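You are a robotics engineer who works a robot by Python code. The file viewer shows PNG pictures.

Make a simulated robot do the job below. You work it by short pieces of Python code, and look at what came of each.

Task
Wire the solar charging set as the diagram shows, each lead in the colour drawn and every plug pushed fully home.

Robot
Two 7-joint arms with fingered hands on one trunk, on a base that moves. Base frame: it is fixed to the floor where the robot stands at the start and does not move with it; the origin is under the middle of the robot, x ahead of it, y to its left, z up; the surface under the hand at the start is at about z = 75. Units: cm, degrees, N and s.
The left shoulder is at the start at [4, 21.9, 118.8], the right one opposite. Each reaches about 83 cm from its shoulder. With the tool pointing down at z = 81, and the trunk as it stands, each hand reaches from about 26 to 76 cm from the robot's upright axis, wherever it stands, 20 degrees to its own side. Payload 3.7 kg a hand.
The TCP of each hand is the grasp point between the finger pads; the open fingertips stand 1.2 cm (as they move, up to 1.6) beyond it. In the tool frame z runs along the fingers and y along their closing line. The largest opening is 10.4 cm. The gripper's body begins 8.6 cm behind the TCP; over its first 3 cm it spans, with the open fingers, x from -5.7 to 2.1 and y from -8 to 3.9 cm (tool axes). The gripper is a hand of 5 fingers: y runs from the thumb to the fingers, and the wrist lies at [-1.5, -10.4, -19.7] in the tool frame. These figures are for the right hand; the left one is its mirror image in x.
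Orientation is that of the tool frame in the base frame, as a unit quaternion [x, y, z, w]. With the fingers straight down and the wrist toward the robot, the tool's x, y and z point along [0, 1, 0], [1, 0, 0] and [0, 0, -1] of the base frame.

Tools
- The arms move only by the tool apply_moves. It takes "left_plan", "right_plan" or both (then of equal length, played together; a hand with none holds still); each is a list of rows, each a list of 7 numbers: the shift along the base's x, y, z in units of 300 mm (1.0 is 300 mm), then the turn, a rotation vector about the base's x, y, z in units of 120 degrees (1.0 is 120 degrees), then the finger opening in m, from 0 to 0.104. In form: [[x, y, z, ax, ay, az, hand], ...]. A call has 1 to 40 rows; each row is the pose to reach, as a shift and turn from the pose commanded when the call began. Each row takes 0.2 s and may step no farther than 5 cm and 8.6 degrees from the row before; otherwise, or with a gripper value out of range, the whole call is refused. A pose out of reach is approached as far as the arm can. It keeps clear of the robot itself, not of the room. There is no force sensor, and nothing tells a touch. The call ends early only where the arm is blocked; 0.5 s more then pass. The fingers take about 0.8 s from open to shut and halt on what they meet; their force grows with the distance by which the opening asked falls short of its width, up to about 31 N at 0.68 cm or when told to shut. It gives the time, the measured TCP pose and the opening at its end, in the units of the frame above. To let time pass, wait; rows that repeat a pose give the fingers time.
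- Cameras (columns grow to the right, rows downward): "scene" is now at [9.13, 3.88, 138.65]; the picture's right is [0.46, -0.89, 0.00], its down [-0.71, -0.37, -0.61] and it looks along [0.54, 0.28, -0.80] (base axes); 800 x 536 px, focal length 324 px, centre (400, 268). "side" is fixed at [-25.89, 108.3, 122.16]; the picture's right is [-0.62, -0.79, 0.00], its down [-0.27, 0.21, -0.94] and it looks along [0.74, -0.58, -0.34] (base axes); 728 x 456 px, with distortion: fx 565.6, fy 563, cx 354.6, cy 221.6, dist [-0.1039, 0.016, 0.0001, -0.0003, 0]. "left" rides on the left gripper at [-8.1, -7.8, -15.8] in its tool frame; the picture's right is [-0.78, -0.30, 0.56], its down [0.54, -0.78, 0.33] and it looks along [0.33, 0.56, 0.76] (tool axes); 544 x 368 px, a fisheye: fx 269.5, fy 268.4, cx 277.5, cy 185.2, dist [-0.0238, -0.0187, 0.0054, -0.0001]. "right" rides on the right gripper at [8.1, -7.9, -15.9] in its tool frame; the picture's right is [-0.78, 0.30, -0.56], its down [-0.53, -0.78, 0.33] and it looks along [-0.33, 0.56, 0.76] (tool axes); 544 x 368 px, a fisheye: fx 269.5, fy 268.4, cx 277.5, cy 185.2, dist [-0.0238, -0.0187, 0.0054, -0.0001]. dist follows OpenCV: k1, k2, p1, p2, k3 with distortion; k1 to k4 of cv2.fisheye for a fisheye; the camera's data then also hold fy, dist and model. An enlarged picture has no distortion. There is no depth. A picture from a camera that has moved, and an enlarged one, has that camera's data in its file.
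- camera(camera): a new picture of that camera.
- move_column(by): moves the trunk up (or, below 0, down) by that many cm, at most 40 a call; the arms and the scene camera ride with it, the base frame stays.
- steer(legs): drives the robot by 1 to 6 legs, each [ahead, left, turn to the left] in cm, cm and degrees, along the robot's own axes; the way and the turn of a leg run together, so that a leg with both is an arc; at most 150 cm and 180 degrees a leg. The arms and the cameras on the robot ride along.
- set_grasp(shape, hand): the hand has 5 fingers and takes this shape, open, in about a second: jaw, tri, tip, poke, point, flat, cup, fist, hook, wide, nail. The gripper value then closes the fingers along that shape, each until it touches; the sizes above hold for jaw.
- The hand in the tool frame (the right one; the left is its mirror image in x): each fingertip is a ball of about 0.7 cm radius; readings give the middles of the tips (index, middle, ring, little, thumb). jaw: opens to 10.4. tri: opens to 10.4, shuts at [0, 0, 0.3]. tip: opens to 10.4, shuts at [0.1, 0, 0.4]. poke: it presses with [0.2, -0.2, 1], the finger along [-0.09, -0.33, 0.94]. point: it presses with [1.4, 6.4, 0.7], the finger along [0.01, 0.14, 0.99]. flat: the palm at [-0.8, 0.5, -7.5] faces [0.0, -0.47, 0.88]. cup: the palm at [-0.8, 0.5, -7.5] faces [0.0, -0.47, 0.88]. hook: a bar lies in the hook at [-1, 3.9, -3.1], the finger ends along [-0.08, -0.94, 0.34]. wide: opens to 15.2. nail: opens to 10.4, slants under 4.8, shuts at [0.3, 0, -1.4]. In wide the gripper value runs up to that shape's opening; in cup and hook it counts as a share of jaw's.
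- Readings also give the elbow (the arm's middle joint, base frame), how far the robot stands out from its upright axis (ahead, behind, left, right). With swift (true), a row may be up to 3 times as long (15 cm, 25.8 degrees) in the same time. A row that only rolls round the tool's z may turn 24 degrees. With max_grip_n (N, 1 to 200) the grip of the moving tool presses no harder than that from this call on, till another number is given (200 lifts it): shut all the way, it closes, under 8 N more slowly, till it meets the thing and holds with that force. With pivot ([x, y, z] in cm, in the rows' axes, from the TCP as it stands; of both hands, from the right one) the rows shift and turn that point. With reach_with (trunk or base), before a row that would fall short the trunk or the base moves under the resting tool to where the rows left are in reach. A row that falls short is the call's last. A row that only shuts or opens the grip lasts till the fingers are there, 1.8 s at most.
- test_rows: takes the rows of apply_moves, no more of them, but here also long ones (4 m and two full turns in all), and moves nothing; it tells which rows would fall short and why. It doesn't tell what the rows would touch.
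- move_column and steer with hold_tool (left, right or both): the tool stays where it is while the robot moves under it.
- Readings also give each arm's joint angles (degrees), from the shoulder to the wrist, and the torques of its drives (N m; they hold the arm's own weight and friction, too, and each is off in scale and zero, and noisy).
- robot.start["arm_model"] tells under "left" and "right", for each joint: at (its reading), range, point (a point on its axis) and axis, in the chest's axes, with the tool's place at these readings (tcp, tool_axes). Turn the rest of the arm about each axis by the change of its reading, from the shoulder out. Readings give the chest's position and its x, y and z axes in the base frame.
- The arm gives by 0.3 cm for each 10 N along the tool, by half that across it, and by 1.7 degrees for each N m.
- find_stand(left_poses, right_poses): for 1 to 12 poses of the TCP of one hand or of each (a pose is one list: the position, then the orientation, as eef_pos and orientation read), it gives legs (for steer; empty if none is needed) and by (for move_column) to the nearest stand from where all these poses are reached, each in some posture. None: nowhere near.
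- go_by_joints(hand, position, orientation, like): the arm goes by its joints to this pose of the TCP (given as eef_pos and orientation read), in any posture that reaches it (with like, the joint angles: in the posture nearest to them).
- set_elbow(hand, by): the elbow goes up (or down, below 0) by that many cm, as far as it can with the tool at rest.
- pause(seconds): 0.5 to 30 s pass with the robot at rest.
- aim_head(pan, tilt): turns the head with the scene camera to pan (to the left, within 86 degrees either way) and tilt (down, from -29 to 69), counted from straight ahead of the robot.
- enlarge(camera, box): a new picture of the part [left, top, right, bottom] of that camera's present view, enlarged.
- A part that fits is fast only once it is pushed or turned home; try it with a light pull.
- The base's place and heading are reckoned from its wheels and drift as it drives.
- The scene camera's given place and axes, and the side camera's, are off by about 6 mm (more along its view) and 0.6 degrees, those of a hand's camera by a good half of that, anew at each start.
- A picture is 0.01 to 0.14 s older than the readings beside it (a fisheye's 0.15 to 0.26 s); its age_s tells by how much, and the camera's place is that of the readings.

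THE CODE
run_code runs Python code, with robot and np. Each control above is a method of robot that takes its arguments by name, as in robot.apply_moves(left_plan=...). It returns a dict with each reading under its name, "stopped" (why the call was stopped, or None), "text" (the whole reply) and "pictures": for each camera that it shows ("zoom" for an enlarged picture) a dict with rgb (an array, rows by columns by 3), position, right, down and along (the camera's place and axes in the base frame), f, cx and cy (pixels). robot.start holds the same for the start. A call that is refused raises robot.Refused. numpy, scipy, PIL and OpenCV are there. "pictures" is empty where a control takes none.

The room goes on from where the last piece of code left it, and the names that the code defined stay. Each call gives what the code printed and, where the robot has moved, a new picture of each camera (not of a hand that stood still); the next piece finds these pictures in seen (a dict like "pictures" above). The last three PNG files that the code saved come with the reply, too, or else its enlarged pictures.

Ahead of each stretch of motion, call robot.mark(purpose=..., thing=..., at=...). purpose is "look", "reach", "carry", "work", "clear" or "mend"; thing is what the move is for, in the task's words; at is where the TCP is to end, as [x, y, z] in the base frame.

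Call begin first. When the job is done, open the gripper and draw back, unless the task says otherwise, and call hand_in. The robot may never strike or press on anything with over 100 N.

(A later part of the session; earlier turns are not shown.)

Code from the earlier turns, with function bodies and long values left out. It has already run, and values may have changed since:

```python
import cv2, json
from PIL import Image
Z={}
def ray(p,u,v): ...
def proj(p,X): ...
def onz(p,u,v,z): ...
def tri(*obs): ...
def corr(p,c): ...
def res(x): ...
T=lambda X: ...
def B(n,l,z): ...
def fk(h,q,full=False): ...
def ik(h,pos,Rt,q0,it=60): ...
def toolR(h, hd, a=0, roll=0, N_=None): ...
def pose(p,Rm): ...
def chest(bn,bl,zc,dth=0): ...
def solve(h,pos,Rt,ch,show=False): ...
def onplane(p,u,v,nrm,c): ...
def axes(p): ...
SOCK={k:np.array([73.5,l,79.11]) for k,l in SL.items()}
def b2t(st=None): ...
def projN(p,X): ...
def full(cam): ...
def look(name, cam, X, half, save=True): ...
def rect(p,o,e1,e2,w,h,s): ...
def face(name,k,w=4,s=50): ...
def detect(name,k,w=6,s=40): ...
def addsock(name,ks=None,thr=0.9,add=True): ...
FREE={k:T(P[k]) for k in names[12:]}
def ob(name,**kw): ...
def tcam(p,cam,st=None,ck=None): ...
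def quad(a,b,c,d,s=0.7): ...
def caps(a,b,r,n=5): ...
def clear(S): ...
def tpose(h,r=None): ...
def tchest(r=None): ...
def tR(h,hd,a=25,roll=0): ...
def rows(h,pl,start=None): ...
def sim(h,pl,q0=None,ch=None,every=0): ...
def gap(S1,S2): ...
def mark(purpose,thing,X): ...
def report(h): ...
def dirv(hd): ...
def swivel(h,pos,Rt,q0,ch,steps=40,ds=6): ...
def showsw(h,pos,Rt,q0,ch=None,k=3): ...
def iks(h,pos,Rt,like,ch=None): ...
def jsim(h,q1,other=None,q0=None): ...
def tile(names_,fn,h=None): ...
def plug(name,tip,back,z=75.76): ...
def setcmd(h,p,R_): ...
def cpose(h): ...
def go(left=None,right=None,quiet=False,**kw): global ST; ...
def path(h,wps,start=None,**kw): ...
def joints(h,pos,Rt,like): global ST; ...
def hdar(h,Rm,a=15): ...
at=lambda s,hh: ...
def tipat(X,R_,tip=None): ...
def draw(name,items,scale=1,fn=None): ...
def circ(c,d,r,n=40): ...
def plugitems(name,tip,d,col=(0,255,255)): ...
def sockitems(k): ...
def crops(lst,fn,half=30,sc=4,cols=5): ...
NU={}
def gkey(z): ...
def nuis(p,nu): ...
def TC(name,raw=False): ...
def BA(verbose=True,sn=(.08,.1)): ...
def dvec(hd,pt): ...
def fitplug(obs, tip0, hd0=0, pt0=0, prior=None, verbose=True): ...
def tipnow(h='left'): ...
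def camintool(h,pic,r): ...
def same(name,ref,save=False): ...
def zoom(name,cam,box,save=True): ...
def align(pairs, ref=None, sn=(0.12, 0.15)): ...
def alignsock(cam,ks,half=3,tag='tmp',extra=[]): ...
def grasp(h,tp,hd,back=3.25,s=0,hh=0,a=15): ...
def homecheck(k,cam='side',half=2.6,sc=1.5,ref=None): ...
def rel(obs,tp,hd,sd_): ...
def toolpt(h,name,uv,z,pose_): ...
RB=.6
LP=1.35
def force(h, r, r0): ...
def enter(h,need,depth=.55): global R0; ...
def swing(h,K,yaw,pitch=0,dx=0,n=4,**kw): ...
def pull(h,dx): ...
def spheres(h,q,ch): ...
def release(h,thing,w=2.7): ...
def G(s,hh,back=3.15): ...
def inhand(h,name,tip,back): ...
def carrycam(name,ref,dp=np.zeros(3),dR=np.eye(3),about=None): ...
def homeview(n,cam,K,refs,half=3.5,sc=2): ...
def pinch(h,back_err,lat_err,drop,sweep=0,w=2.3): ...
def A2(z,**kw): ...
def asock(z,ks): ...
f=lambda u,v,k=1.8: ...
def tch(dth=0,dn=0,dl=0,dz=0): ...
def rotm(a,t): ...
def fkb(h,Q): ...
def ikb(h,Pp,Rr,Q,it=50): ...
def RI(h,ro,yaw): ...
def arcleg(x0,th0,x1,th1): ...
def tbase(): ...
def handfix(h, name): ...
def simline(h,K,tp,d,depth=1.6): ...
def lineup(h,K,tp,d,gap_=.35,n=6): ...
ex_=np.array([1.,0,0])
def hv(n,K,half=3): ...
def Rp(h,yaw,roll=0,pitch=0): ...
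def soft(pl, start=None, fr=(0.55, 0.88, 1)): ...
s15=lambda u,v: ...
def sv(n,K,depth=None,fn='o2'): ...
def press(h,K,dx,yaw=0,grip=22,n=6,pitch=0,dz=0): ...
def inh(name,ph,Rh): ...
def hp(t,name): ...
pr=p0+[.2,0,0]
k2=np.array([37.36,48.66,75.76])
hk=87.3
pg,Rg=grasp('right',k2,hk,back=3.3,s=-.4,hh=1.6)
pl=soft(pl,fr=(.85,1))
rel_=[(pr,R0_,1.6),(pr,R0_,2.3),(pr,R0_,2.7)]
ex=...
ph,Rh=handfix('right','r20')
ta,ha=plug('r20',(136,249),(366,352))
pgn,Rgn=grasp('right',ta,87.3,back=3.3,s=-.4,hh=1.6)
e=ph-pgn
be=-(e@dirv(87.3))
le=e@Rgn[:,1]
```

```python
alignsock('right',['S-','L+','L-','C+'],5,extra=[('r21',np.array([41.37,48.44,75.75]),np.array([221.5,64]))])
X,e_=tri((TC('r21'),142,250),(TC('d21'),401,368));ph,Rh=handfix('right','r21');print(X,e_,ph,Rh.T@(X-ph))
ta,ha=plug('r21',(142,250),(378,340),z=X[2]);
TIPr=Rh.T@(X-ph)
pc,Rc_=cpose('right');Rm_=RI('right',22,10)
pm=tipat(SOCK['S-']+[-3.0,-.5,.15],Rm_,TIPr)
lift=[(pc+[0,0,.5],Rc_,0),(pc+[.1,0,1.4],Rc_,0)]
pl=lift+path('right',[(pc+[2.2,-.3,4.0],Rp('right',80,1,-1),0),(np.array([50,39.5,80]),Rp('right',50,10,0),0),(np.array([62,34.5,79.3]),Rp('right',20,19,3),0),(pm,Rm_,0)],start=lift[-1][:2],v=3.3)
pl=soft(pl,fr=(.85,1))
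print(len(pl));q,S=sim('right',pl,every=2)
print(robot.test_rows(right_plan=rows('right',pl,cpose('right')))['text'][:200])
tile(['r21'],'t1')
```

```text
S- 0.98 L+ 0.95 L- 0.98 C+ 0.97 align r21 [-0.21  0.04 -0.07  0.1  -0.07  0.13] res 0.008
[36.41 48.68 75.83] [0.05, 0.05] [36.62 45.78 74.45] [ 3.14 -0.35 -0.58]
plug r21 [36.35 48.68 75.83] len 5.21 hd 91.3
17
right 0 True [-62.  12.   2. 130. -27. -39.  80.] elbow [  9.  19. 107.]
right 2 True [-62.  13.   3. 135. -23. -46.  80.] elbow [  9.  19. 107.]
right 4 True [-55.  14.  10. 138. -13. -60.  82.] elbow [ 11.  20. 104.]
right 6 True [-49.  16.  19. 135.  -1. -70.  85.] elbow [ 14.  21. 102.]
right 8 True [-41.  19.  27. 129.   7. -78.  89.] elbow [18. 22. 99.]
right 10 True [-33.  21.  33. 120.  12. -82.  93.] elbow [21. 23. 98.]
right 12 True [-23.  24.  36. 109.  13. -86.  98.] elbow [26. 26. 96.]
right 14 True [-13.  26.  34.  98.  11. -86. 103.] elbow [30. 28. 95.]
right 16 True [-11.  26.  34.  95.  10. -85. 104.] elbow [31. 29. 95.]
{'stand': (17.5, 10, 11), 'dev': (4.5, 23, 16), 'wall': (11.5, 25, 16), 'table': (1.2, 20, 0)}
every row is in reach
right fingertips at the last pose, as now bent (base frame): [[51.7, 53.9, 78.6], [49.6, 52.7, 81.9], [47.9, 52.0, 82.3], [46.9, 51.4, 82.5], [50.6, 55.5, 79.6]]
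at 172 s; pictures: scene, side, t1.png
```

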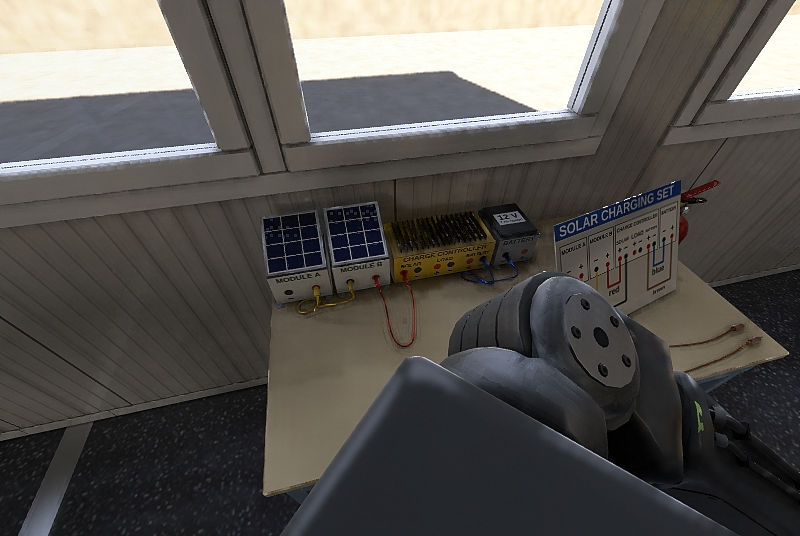

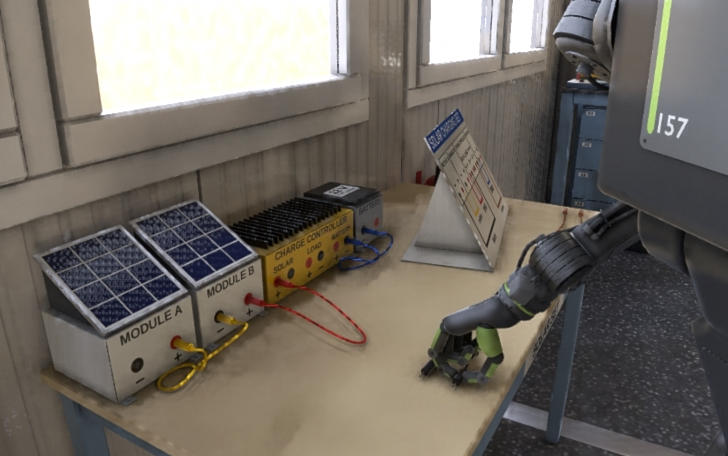

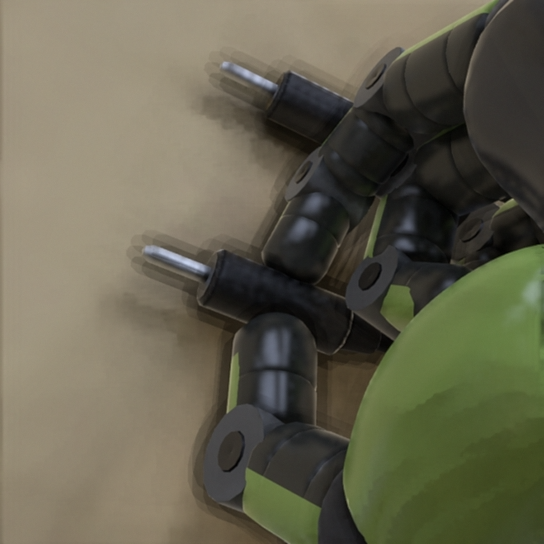

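```python
mark('carry','black lead, first plug to SOLAR -',tipat(SOCK['S-']-[.35,0,0],RI('right',22,-4),TIPr))
go(right=pl,max_grip_n=14)
look('r22','right',SOCK['S-']-[3,-2,0],7);look('d22','side',SOCK['S-']-[3.5,0,0],5)
```

```text
right t 176.0 tcp [67.6  34.66 77.59] hd,pitch (9.4, 3.5) w 0.42 q [-11.5, 26.7, 34.3, 95.1, 11.4, -85.4, 103.7] elbow [31. 29. 96.] tips [0.44, 0.79, -1.26] [0.33, -1.37, -1.51] chest [  5.34  55.78 123.1 ] {'stand': (18.7, 32), 'dev': (4.5, 23), 'wall': (11.5, 25), 'table': (2.5, 23)}
  miss [-0.12 -0.03 -0.08] [0.1  0.21 0.13] w 0.42
at 176 s; pictures: scene, right, side, r22.png, d22.png
```

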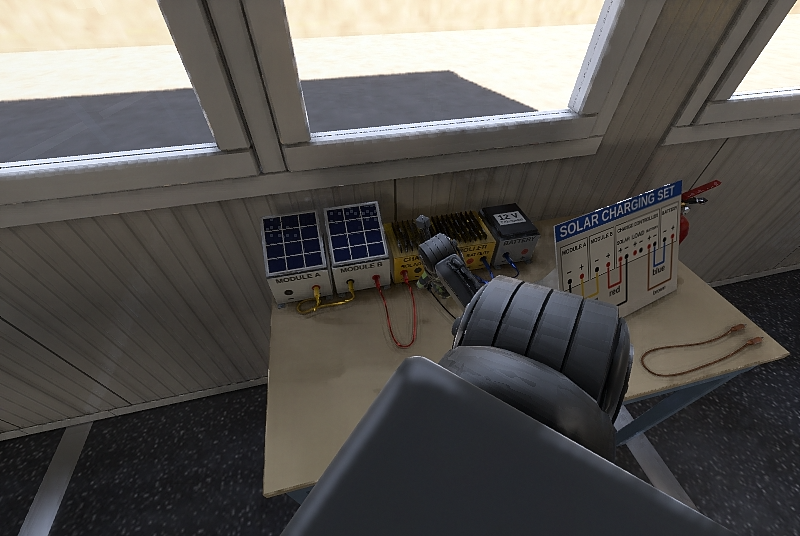

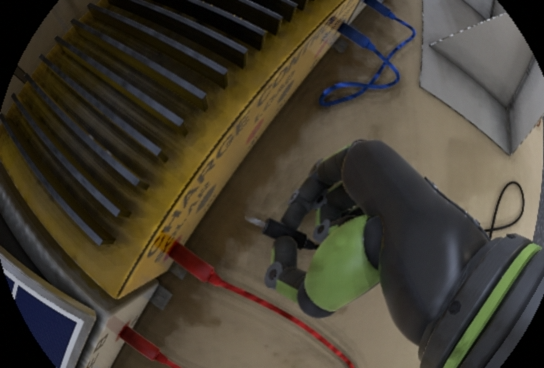

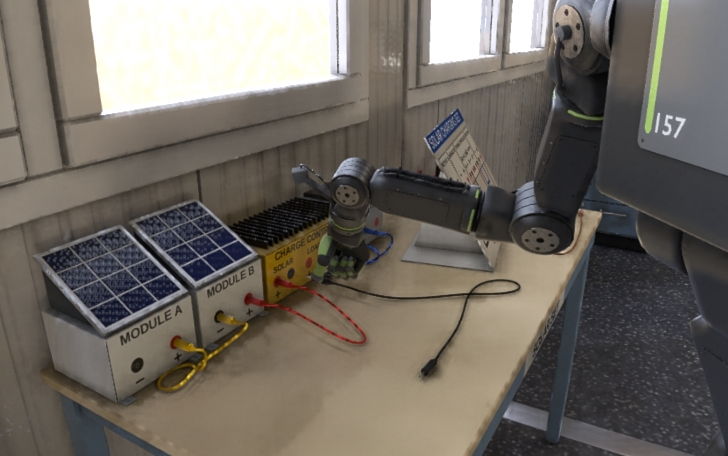

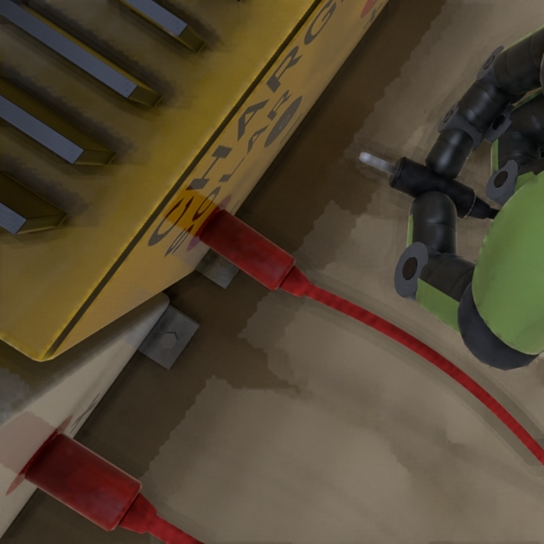

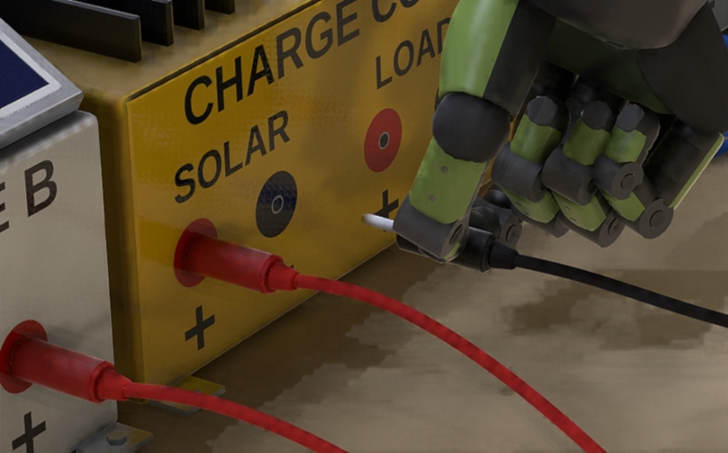

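```python
look('r22p','right',SOCK['S-']-[5.2,.8,0],3.6,False)
print(detect('r22','S-'),detect('r22','L+'),detect('d22','S-'),detect('d22','L+'))
crops([('r22',283,120),('r22',171,338),('r22',216,265),('r22',300,287),('d22',363,217),('d22',402,240),('d22',484,250),('d22',515,259)],'t1',half=26,sc=6,cols=4)
def bright(im,g=2.2): return (255*(im/255.)**(1/g*1.4)).astype(np.uint8)
Image.fromarray(bright(cv2.resize(Z['r22p']['rgb'],None,fx=1.5,fy=1.5,interpolation=cv2.INTER_CUBIC))).save('t2.png')
```

```text
(array([283.13, 121.15]), 0.9464401006698608, array([ 0.  ,  0.07, -0.68])) None (array([276.08, 204.03]), 0.9456273913383484, array([ 0.  , -0.01, -0.01])) (array([382.61, 140.23]), 0.9674720168113708, array([ 0.  , -0.01, -0.02]))
at 176 s; pictures: t1.png, t2.png
```

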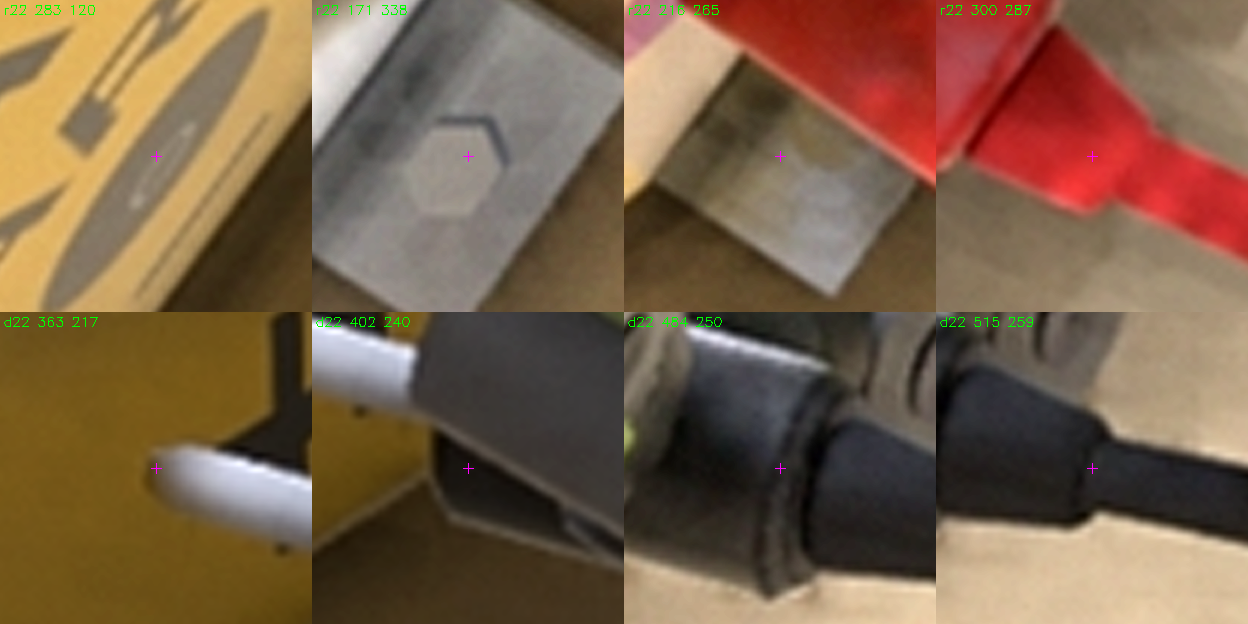

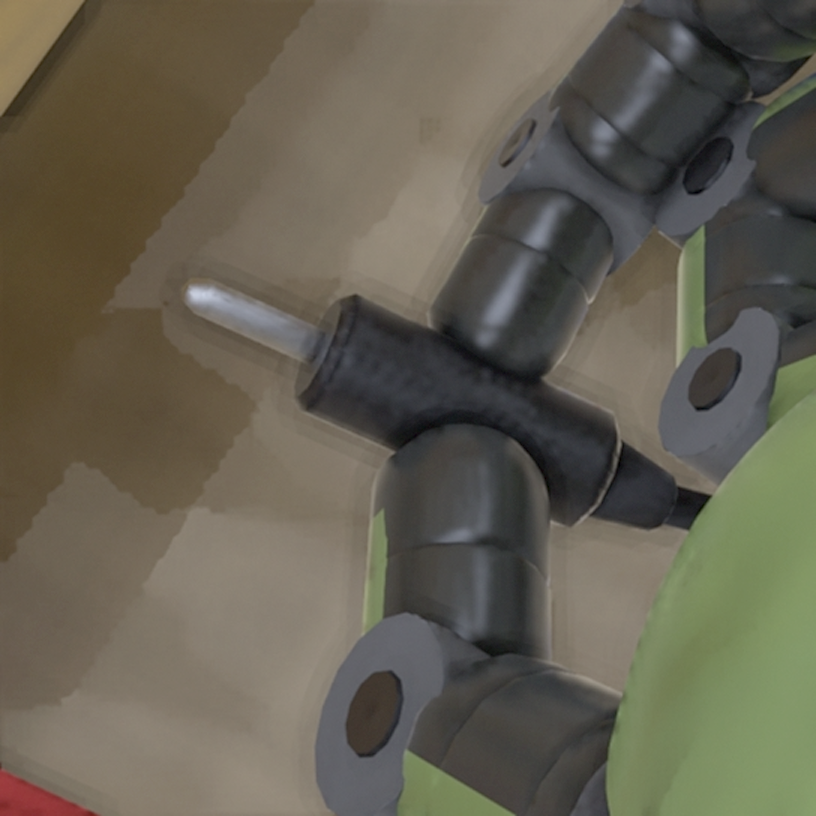

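```python
alignsock('right',['S-','L+','L-'],4,extra=A2('r22',bB2=(168.8,340.3))+[('r22',np.array([72.09,42.01,75.29]),np.array([224.7,288.5]))])
tp,d=fitplug([('r22p','pt',0,*s15(183,293)),('r22p','e',RB,*s15(362,297)),('r22p','e',RB,*s15(425,325)),('r22p','e',RB,*s15(600,406)),('r22p','e',RB,*s15(308,411)),('r22p','e',RB,*s15(390,448)),('r22p','e',RB,*s15(560,523)),('r22p','pt',5.1,*s15(665,502)),
 ('d22','pt',0,361.7,217.5),('d22','e',RB,399.8,248.8),('d22','e',RB,417.3,253.3),('d22','e',RB,481.5,271.5),('d22','e',RB,490.7,232.7),('d22','e',RB,470.7,226.5),('d22','pt',5.1,515,259)],SOCK['S-']-[3,.4,0],12,3)
ph,Rh=handfix('right','r22');print(ph,cpose('right')[0],Rh.T@(tp-ph),Rh.T@d)
Image.fromarray(np.hstack([bright(draw('r22p',plugitems('r22p',tp,d),1.25)),draw('d22',plugitems('d22',tp,d)+sockitems('S-'),1.5)[:680]])).save('o1.png')
draw('r22',plugitems('r22',SOCK['S+']+[LP,0,0],ex_)+plugitems('r22',SOCK['B+']+[LP,0,0],ex_)+sockitems('S-'),2,'o2')
simline('right','S-',tp,d)
```

```text
S- 0.95 L+ 0.94 L- 0.95 align r22 [ 0.09 -0.07  0.01 -0.01 -0.04 -0.07] res 0.033
tip [70.64 34.96 79.12] hd,pitch [10.15  6.3 ] rscale 0.994 +- [0.02 0.02 0.02 0.32 0.42] maxres 2.3
[67.7  34.59 77.59] [67.72 34.69 77.67] [ 3.27 -0.4  -0.45] [ 0.97 -0.03  0.22]
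right 3 True [  4.  31.  29.  80.   8. -93. 110.] elbow [38. 32. 97.]
{'stand': (19.6, 32, 0), 'dev': (0.5, 20, 3), 'wall': (4.5, 25, 3), 'table': (2.6, 23, 0)}
[(20, 0.5), (23, 0.7), (7, 0.8), (19, 0.9), (22, 1.1), (6, 1.1)]
at 176 s; pictures: o1.png, o2.png
```

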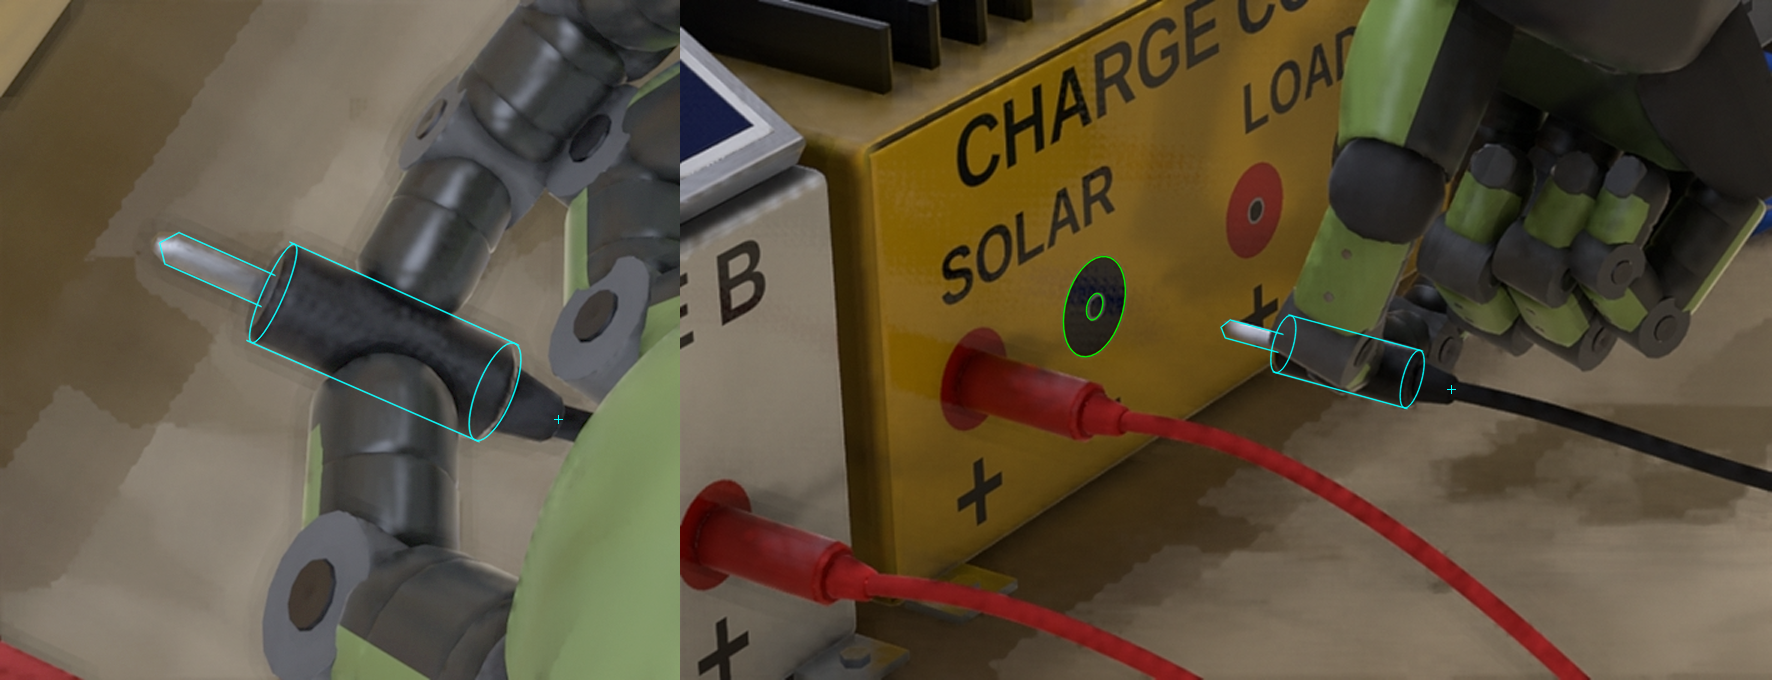

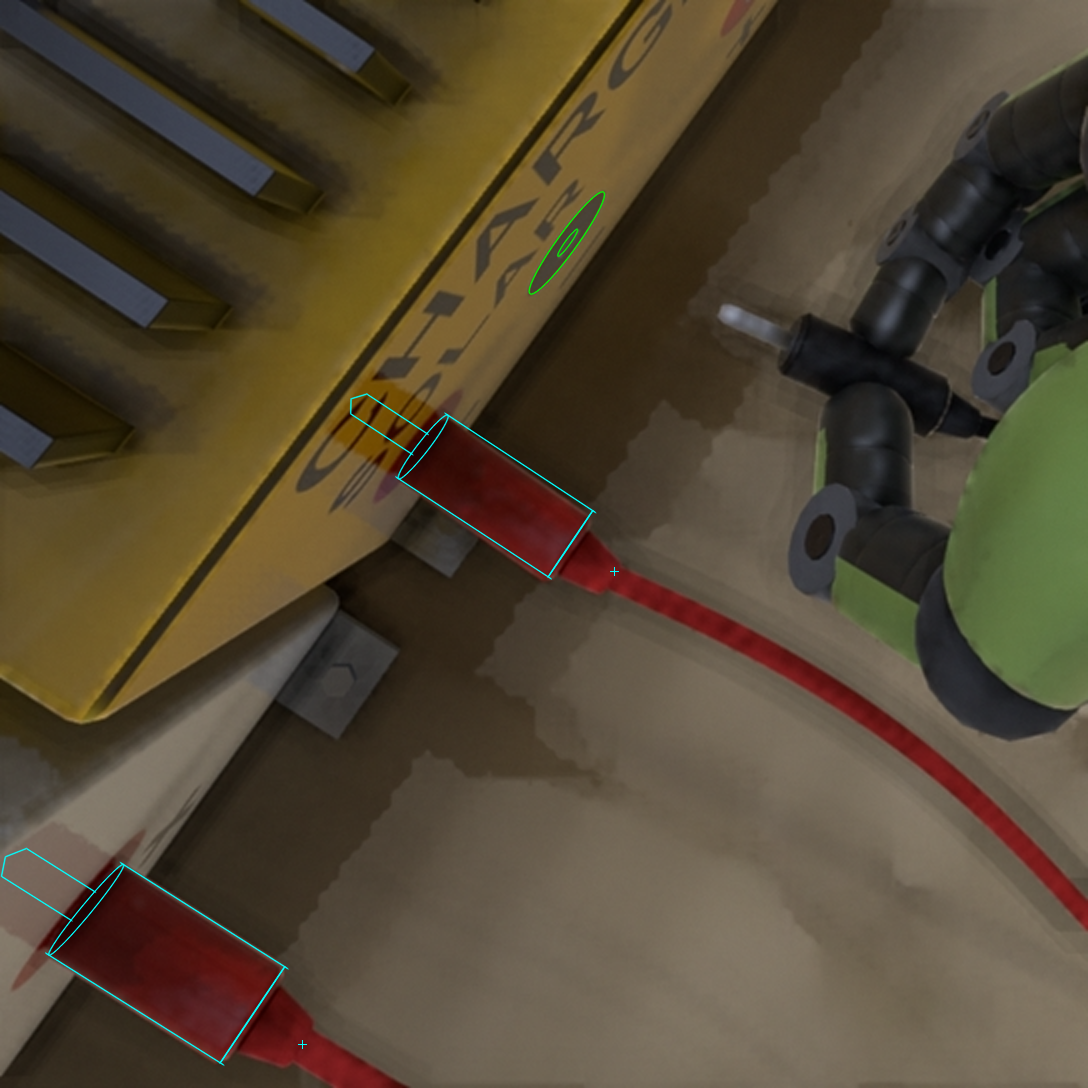

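```python
tp0,d0=tp,d
tgt,dR=lineup('right','S-',tp,d,n=4)
look('r23p','right',SOCK['S-']-[1.8,-1.8,0],4.2,False);look('d23','side',SOCK['S-']-[3,0,0],3,False)
carrycam('r23p','r22',dp=tgt-tp0,dR=dR,about=tp0);print(NU[gkey('r23p')])
Image.fromarray(bright(draw('r23p',plugitems('r23p',tgt,ex_)+plugitems('r23p',SOCK['S+']+[LP,0,0],ex_)+[(np.array([FREE['bC1']]),(255,0,255))],2))).save('o1.png')
Image.fromarray(bright(draw('d23',plugitems('d23',tgt,ex_)+sockitems('S-')+plugitems('d23',SOCK['S+']+[LP,0,0],ex_),4)[500:1300,500:2000])).save('o2.png')
```

```text
right t 177.1 tcp [70.07 35.84 77.97] hd,pitch (-0.8, -2.8) w 0.42 q [0.3, 29.3, 30.9, 85.5, 7.8, -95.2, 109.9] elbow [36. 32. 96.] tips [0.44, 0.79, -1.26] [0.33, -1.37, -1.51] chest [  5.38  55.81 123.1 ] {'stand': (20.2, 43), 'dev': (2.4, 20), 'wall': (6.4, 25), 'table': (3.0, 23)}
  miss [-0.01  0.13 -0.02] [ 0.21  0.19 -0.01] w 0.42
[ 0.12 -0.23 -0.32  0.17 -0.05 -0.02]
at 177 s; pictures: scene, right, side, o1.png, o2.png
```

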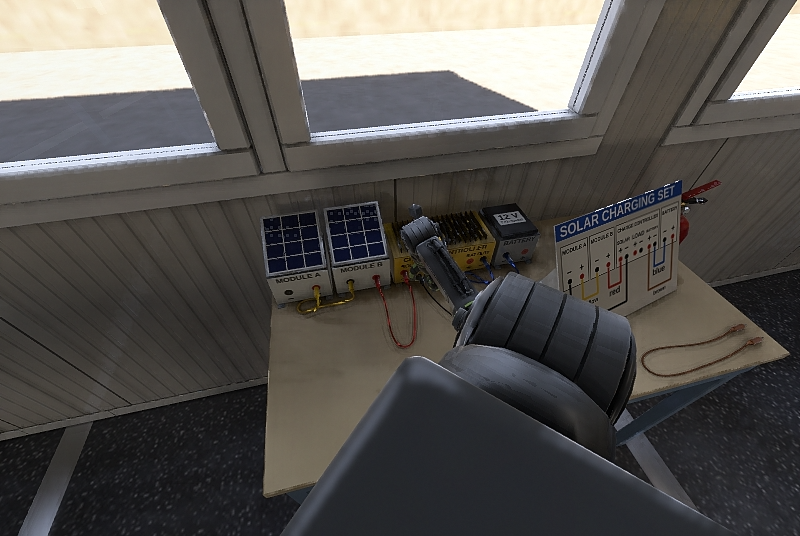

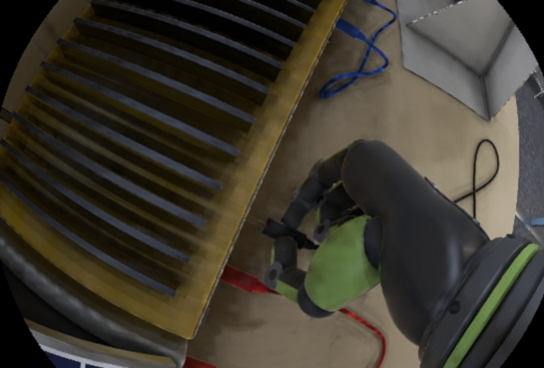

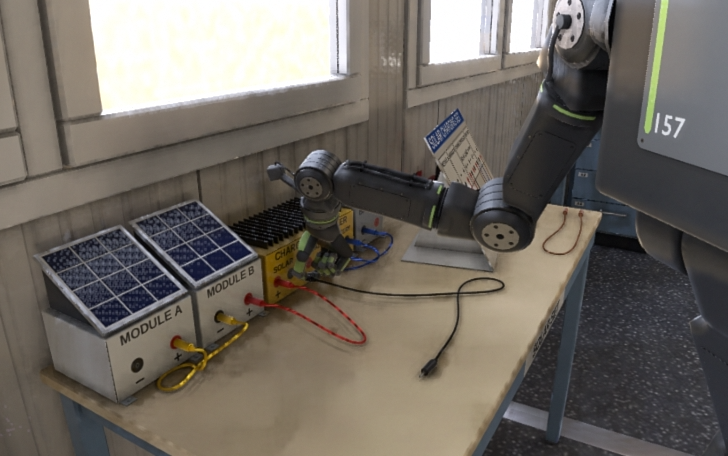

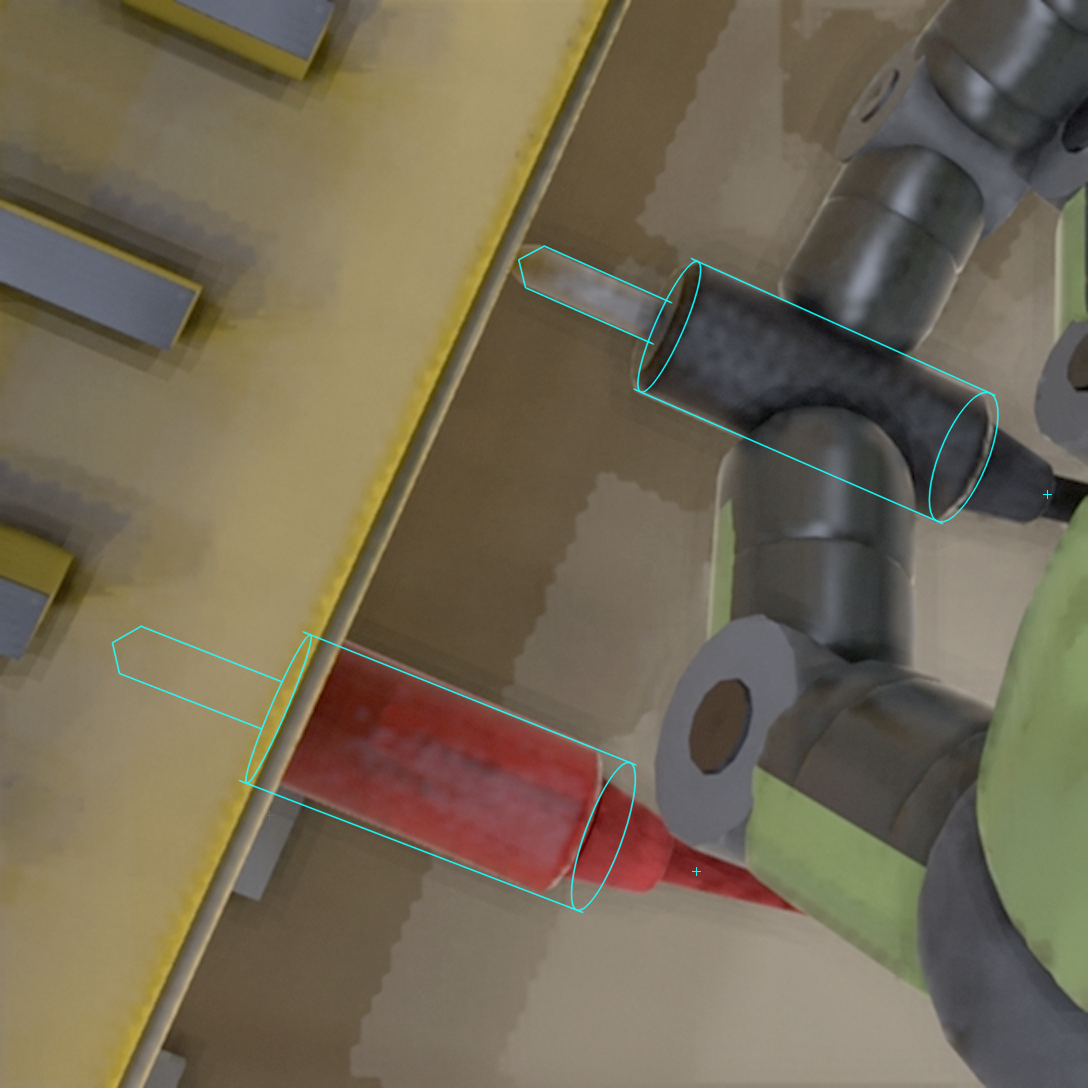

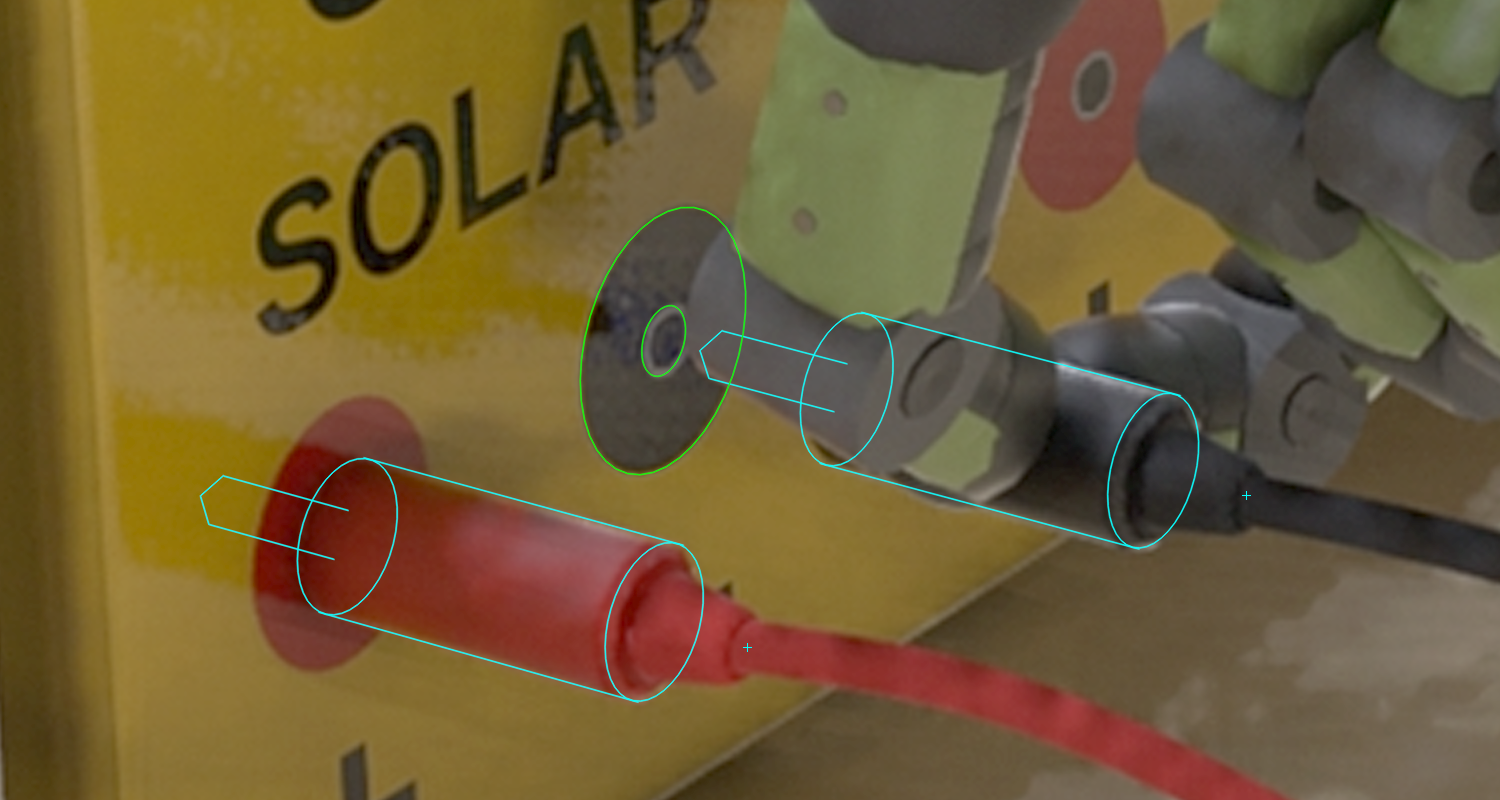

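```python
mark('work','black lead, first plug into SOLAR -',cpose('right')[0]+[2.2,0,0])
F=enter('right',[.45,-.04,.01])
Image.fromarray(bright(sv('d24','S-',.55))).save('o2.png')
look('r24','right',SOCK['S-']-[1.8,-1.8,0],4.2)
```

```text
miss [-0.23 -0.01  0.01] [ 0.1   0.33 -0.01] w 0.42
force [ 4.    1.03 -0.11]
at 178 s; pictures: scene, right, side, o2.png, r24.png
```

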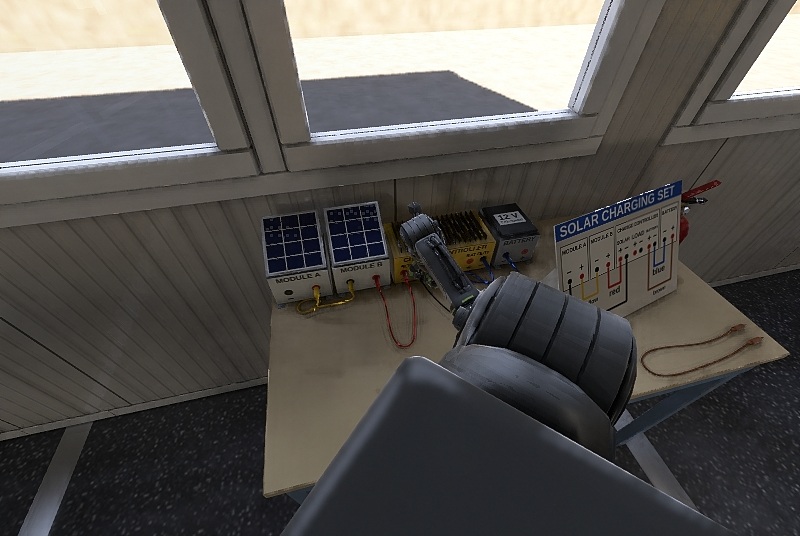

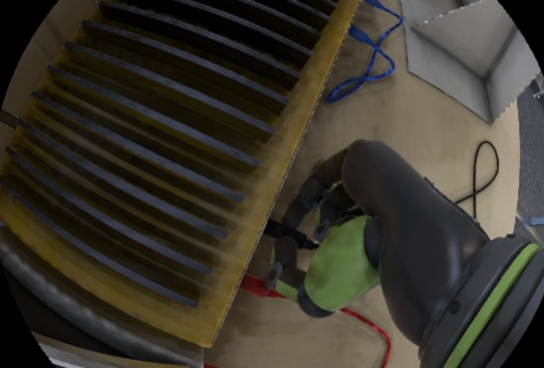

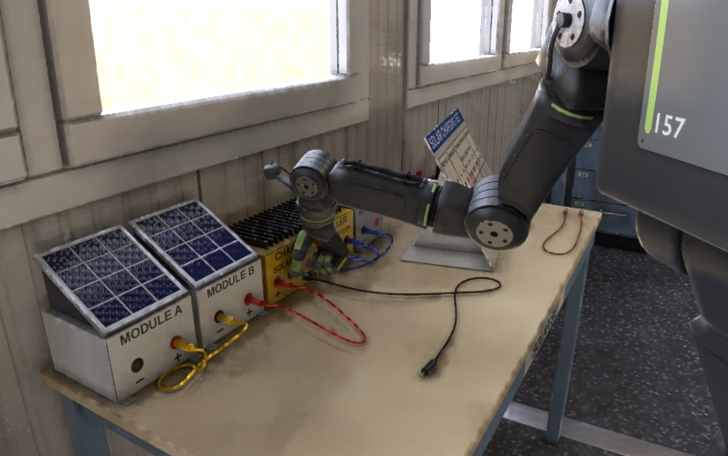

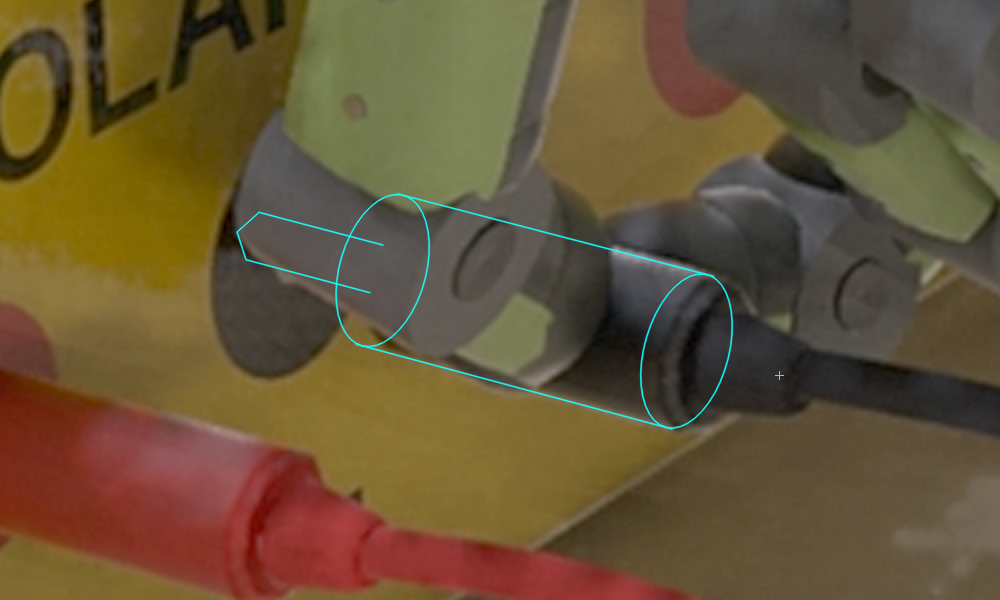

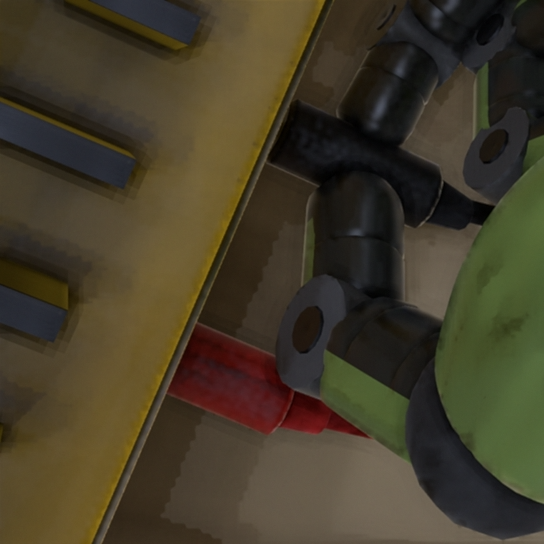

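```python
F=press('right','S-',1.45,yaw=-3.5,pitch=-1.3,dz=.03)
Image.fromarray(bright(sv('d25','S-'))).save('o2.png');look('r25','right',SOCK['S-']-[1.8,-1.8,0],4.2)
```

```text
miss [-0.45  0.09  0.09] [-0.14  0.42  0.04] w 0.34
force [11.22  2.46 -0.09] [0.44, 0.79, -1.26] [-0.07, -1.23, -1.49]
at 180 s; pictures: scene, right, side, o2.png, r25.png
```

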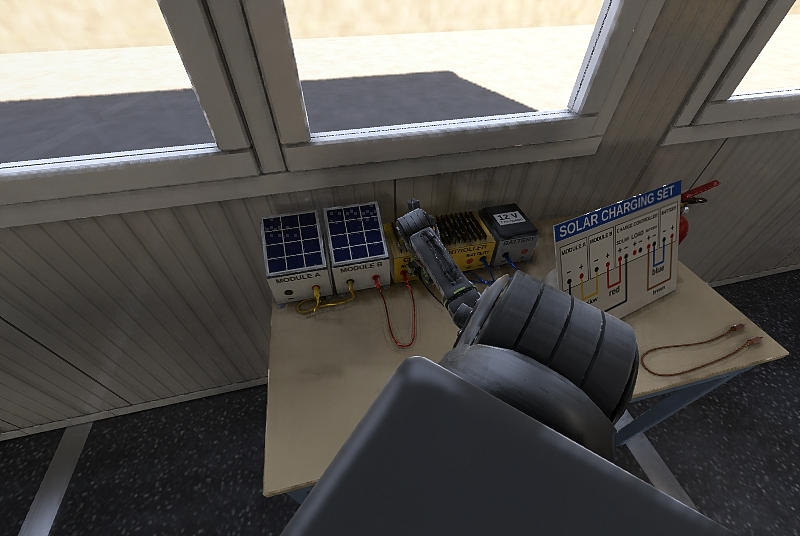

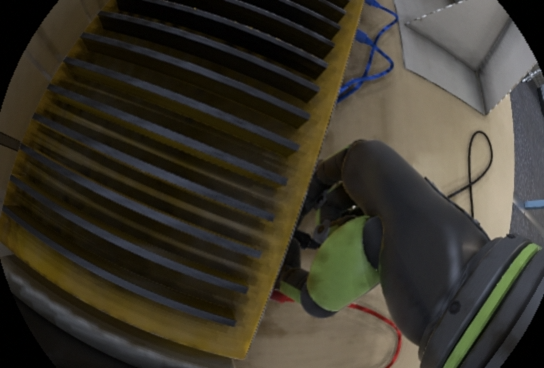

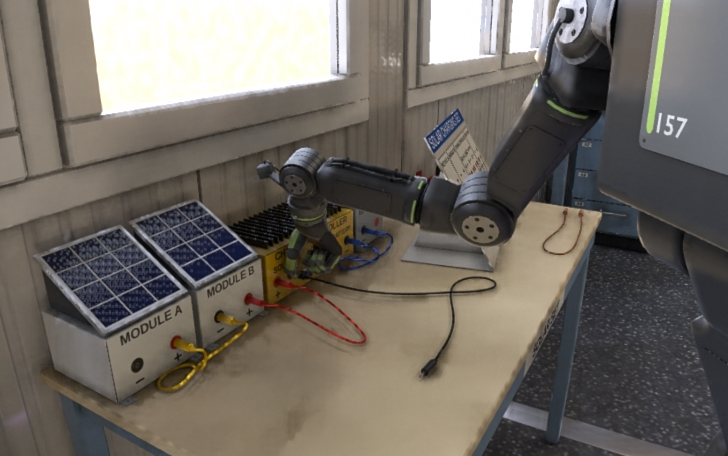

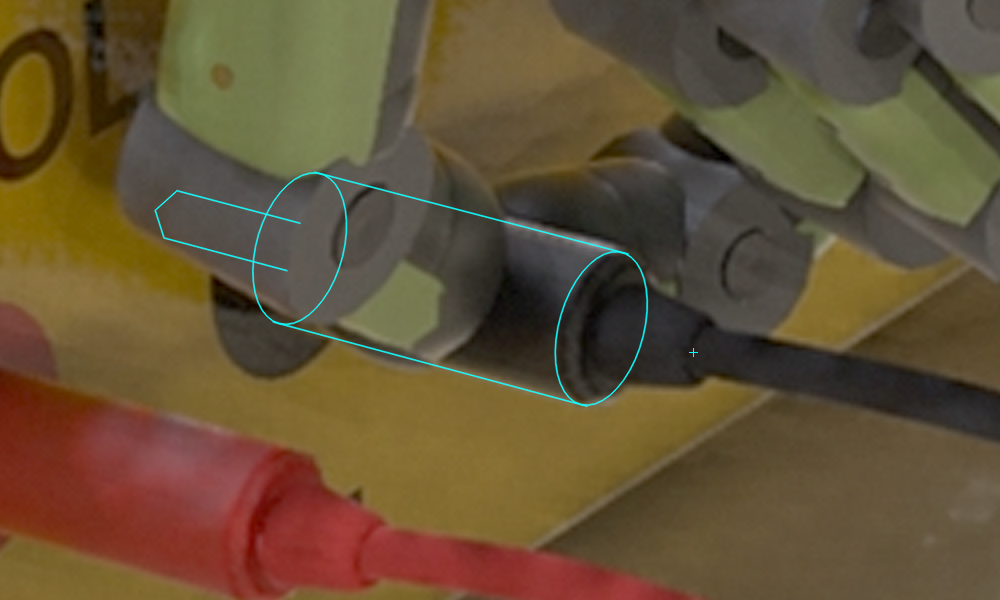

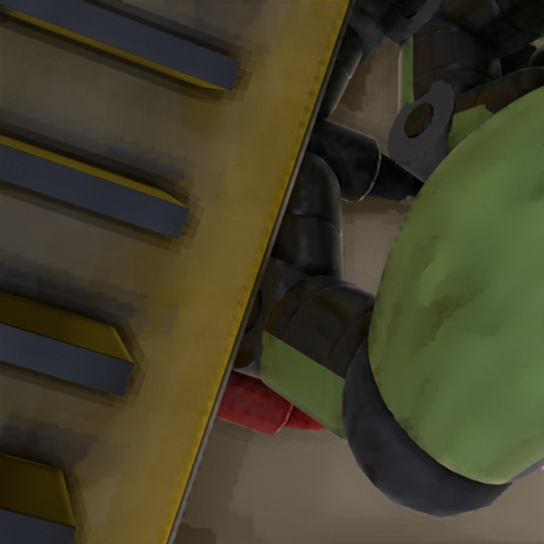

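```python
F=press('right','S-',.55,0,24,n=4)
Image.fromarray(bright(sv('d26','S-'))).save('o2.png')
```

```text
miss [-0.69  0.   -0.24] [-0.12  0.53  0.06] w 0.34
force [21.81  2.65 -0.6 ] [0.44, 0.79, -1.26] [-0.07, -1.23, -1.49]
at 181 s; pictures: scene, side, o2.png
```

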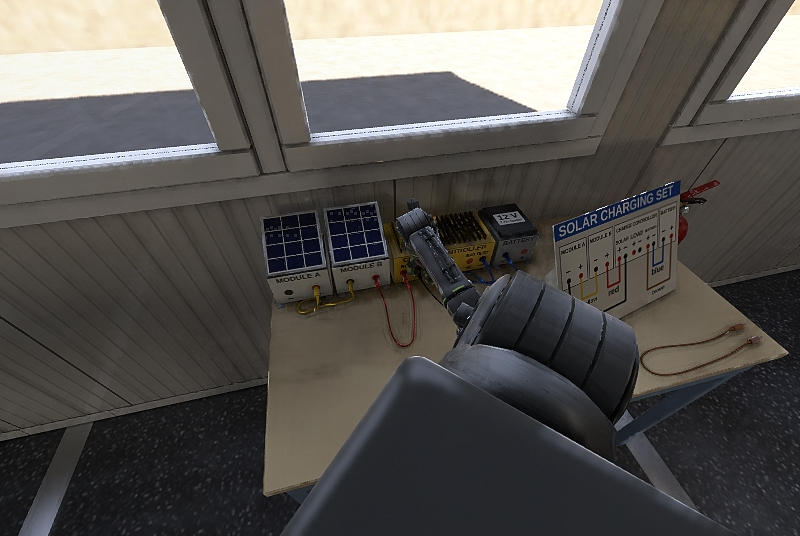

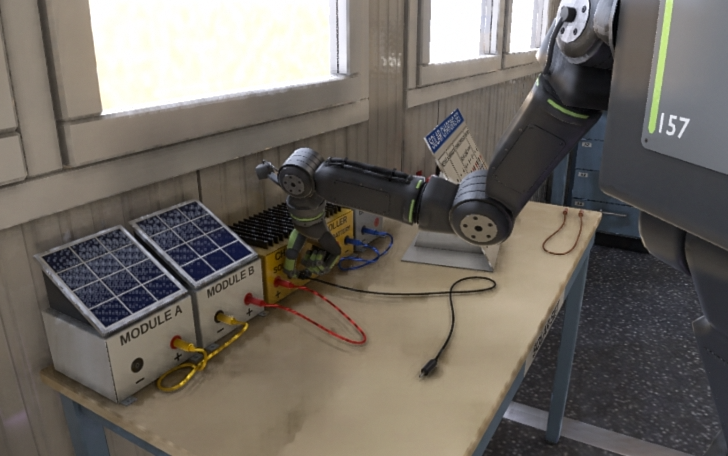

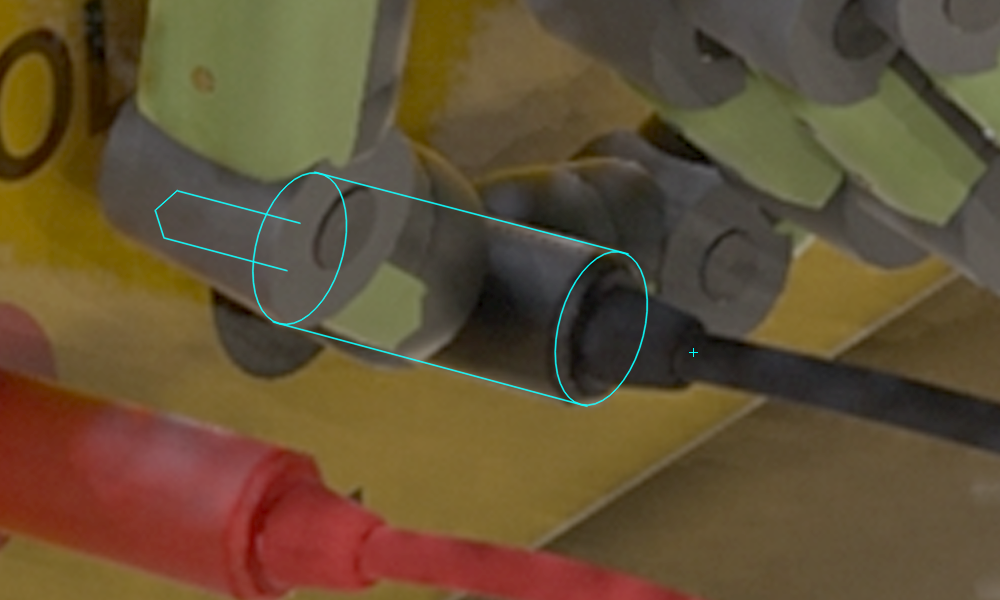

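```python
F=pull('right',1.35)
Image.fromarray(bright(sv('d27','S-'))).save('o2.png')
look('d27k','side',[41.4,45,76],6);zoom('d27f','side',[300,240,570,410])
```

```text
miss [ 0.39  0.12 -0.16] [-0.13  0.02  0.21] w 0.33
force [-3.6   2.43  4.25]
at 182 s; pictures: scene, left, side, o2.png, d27k.png, d27f.png
```

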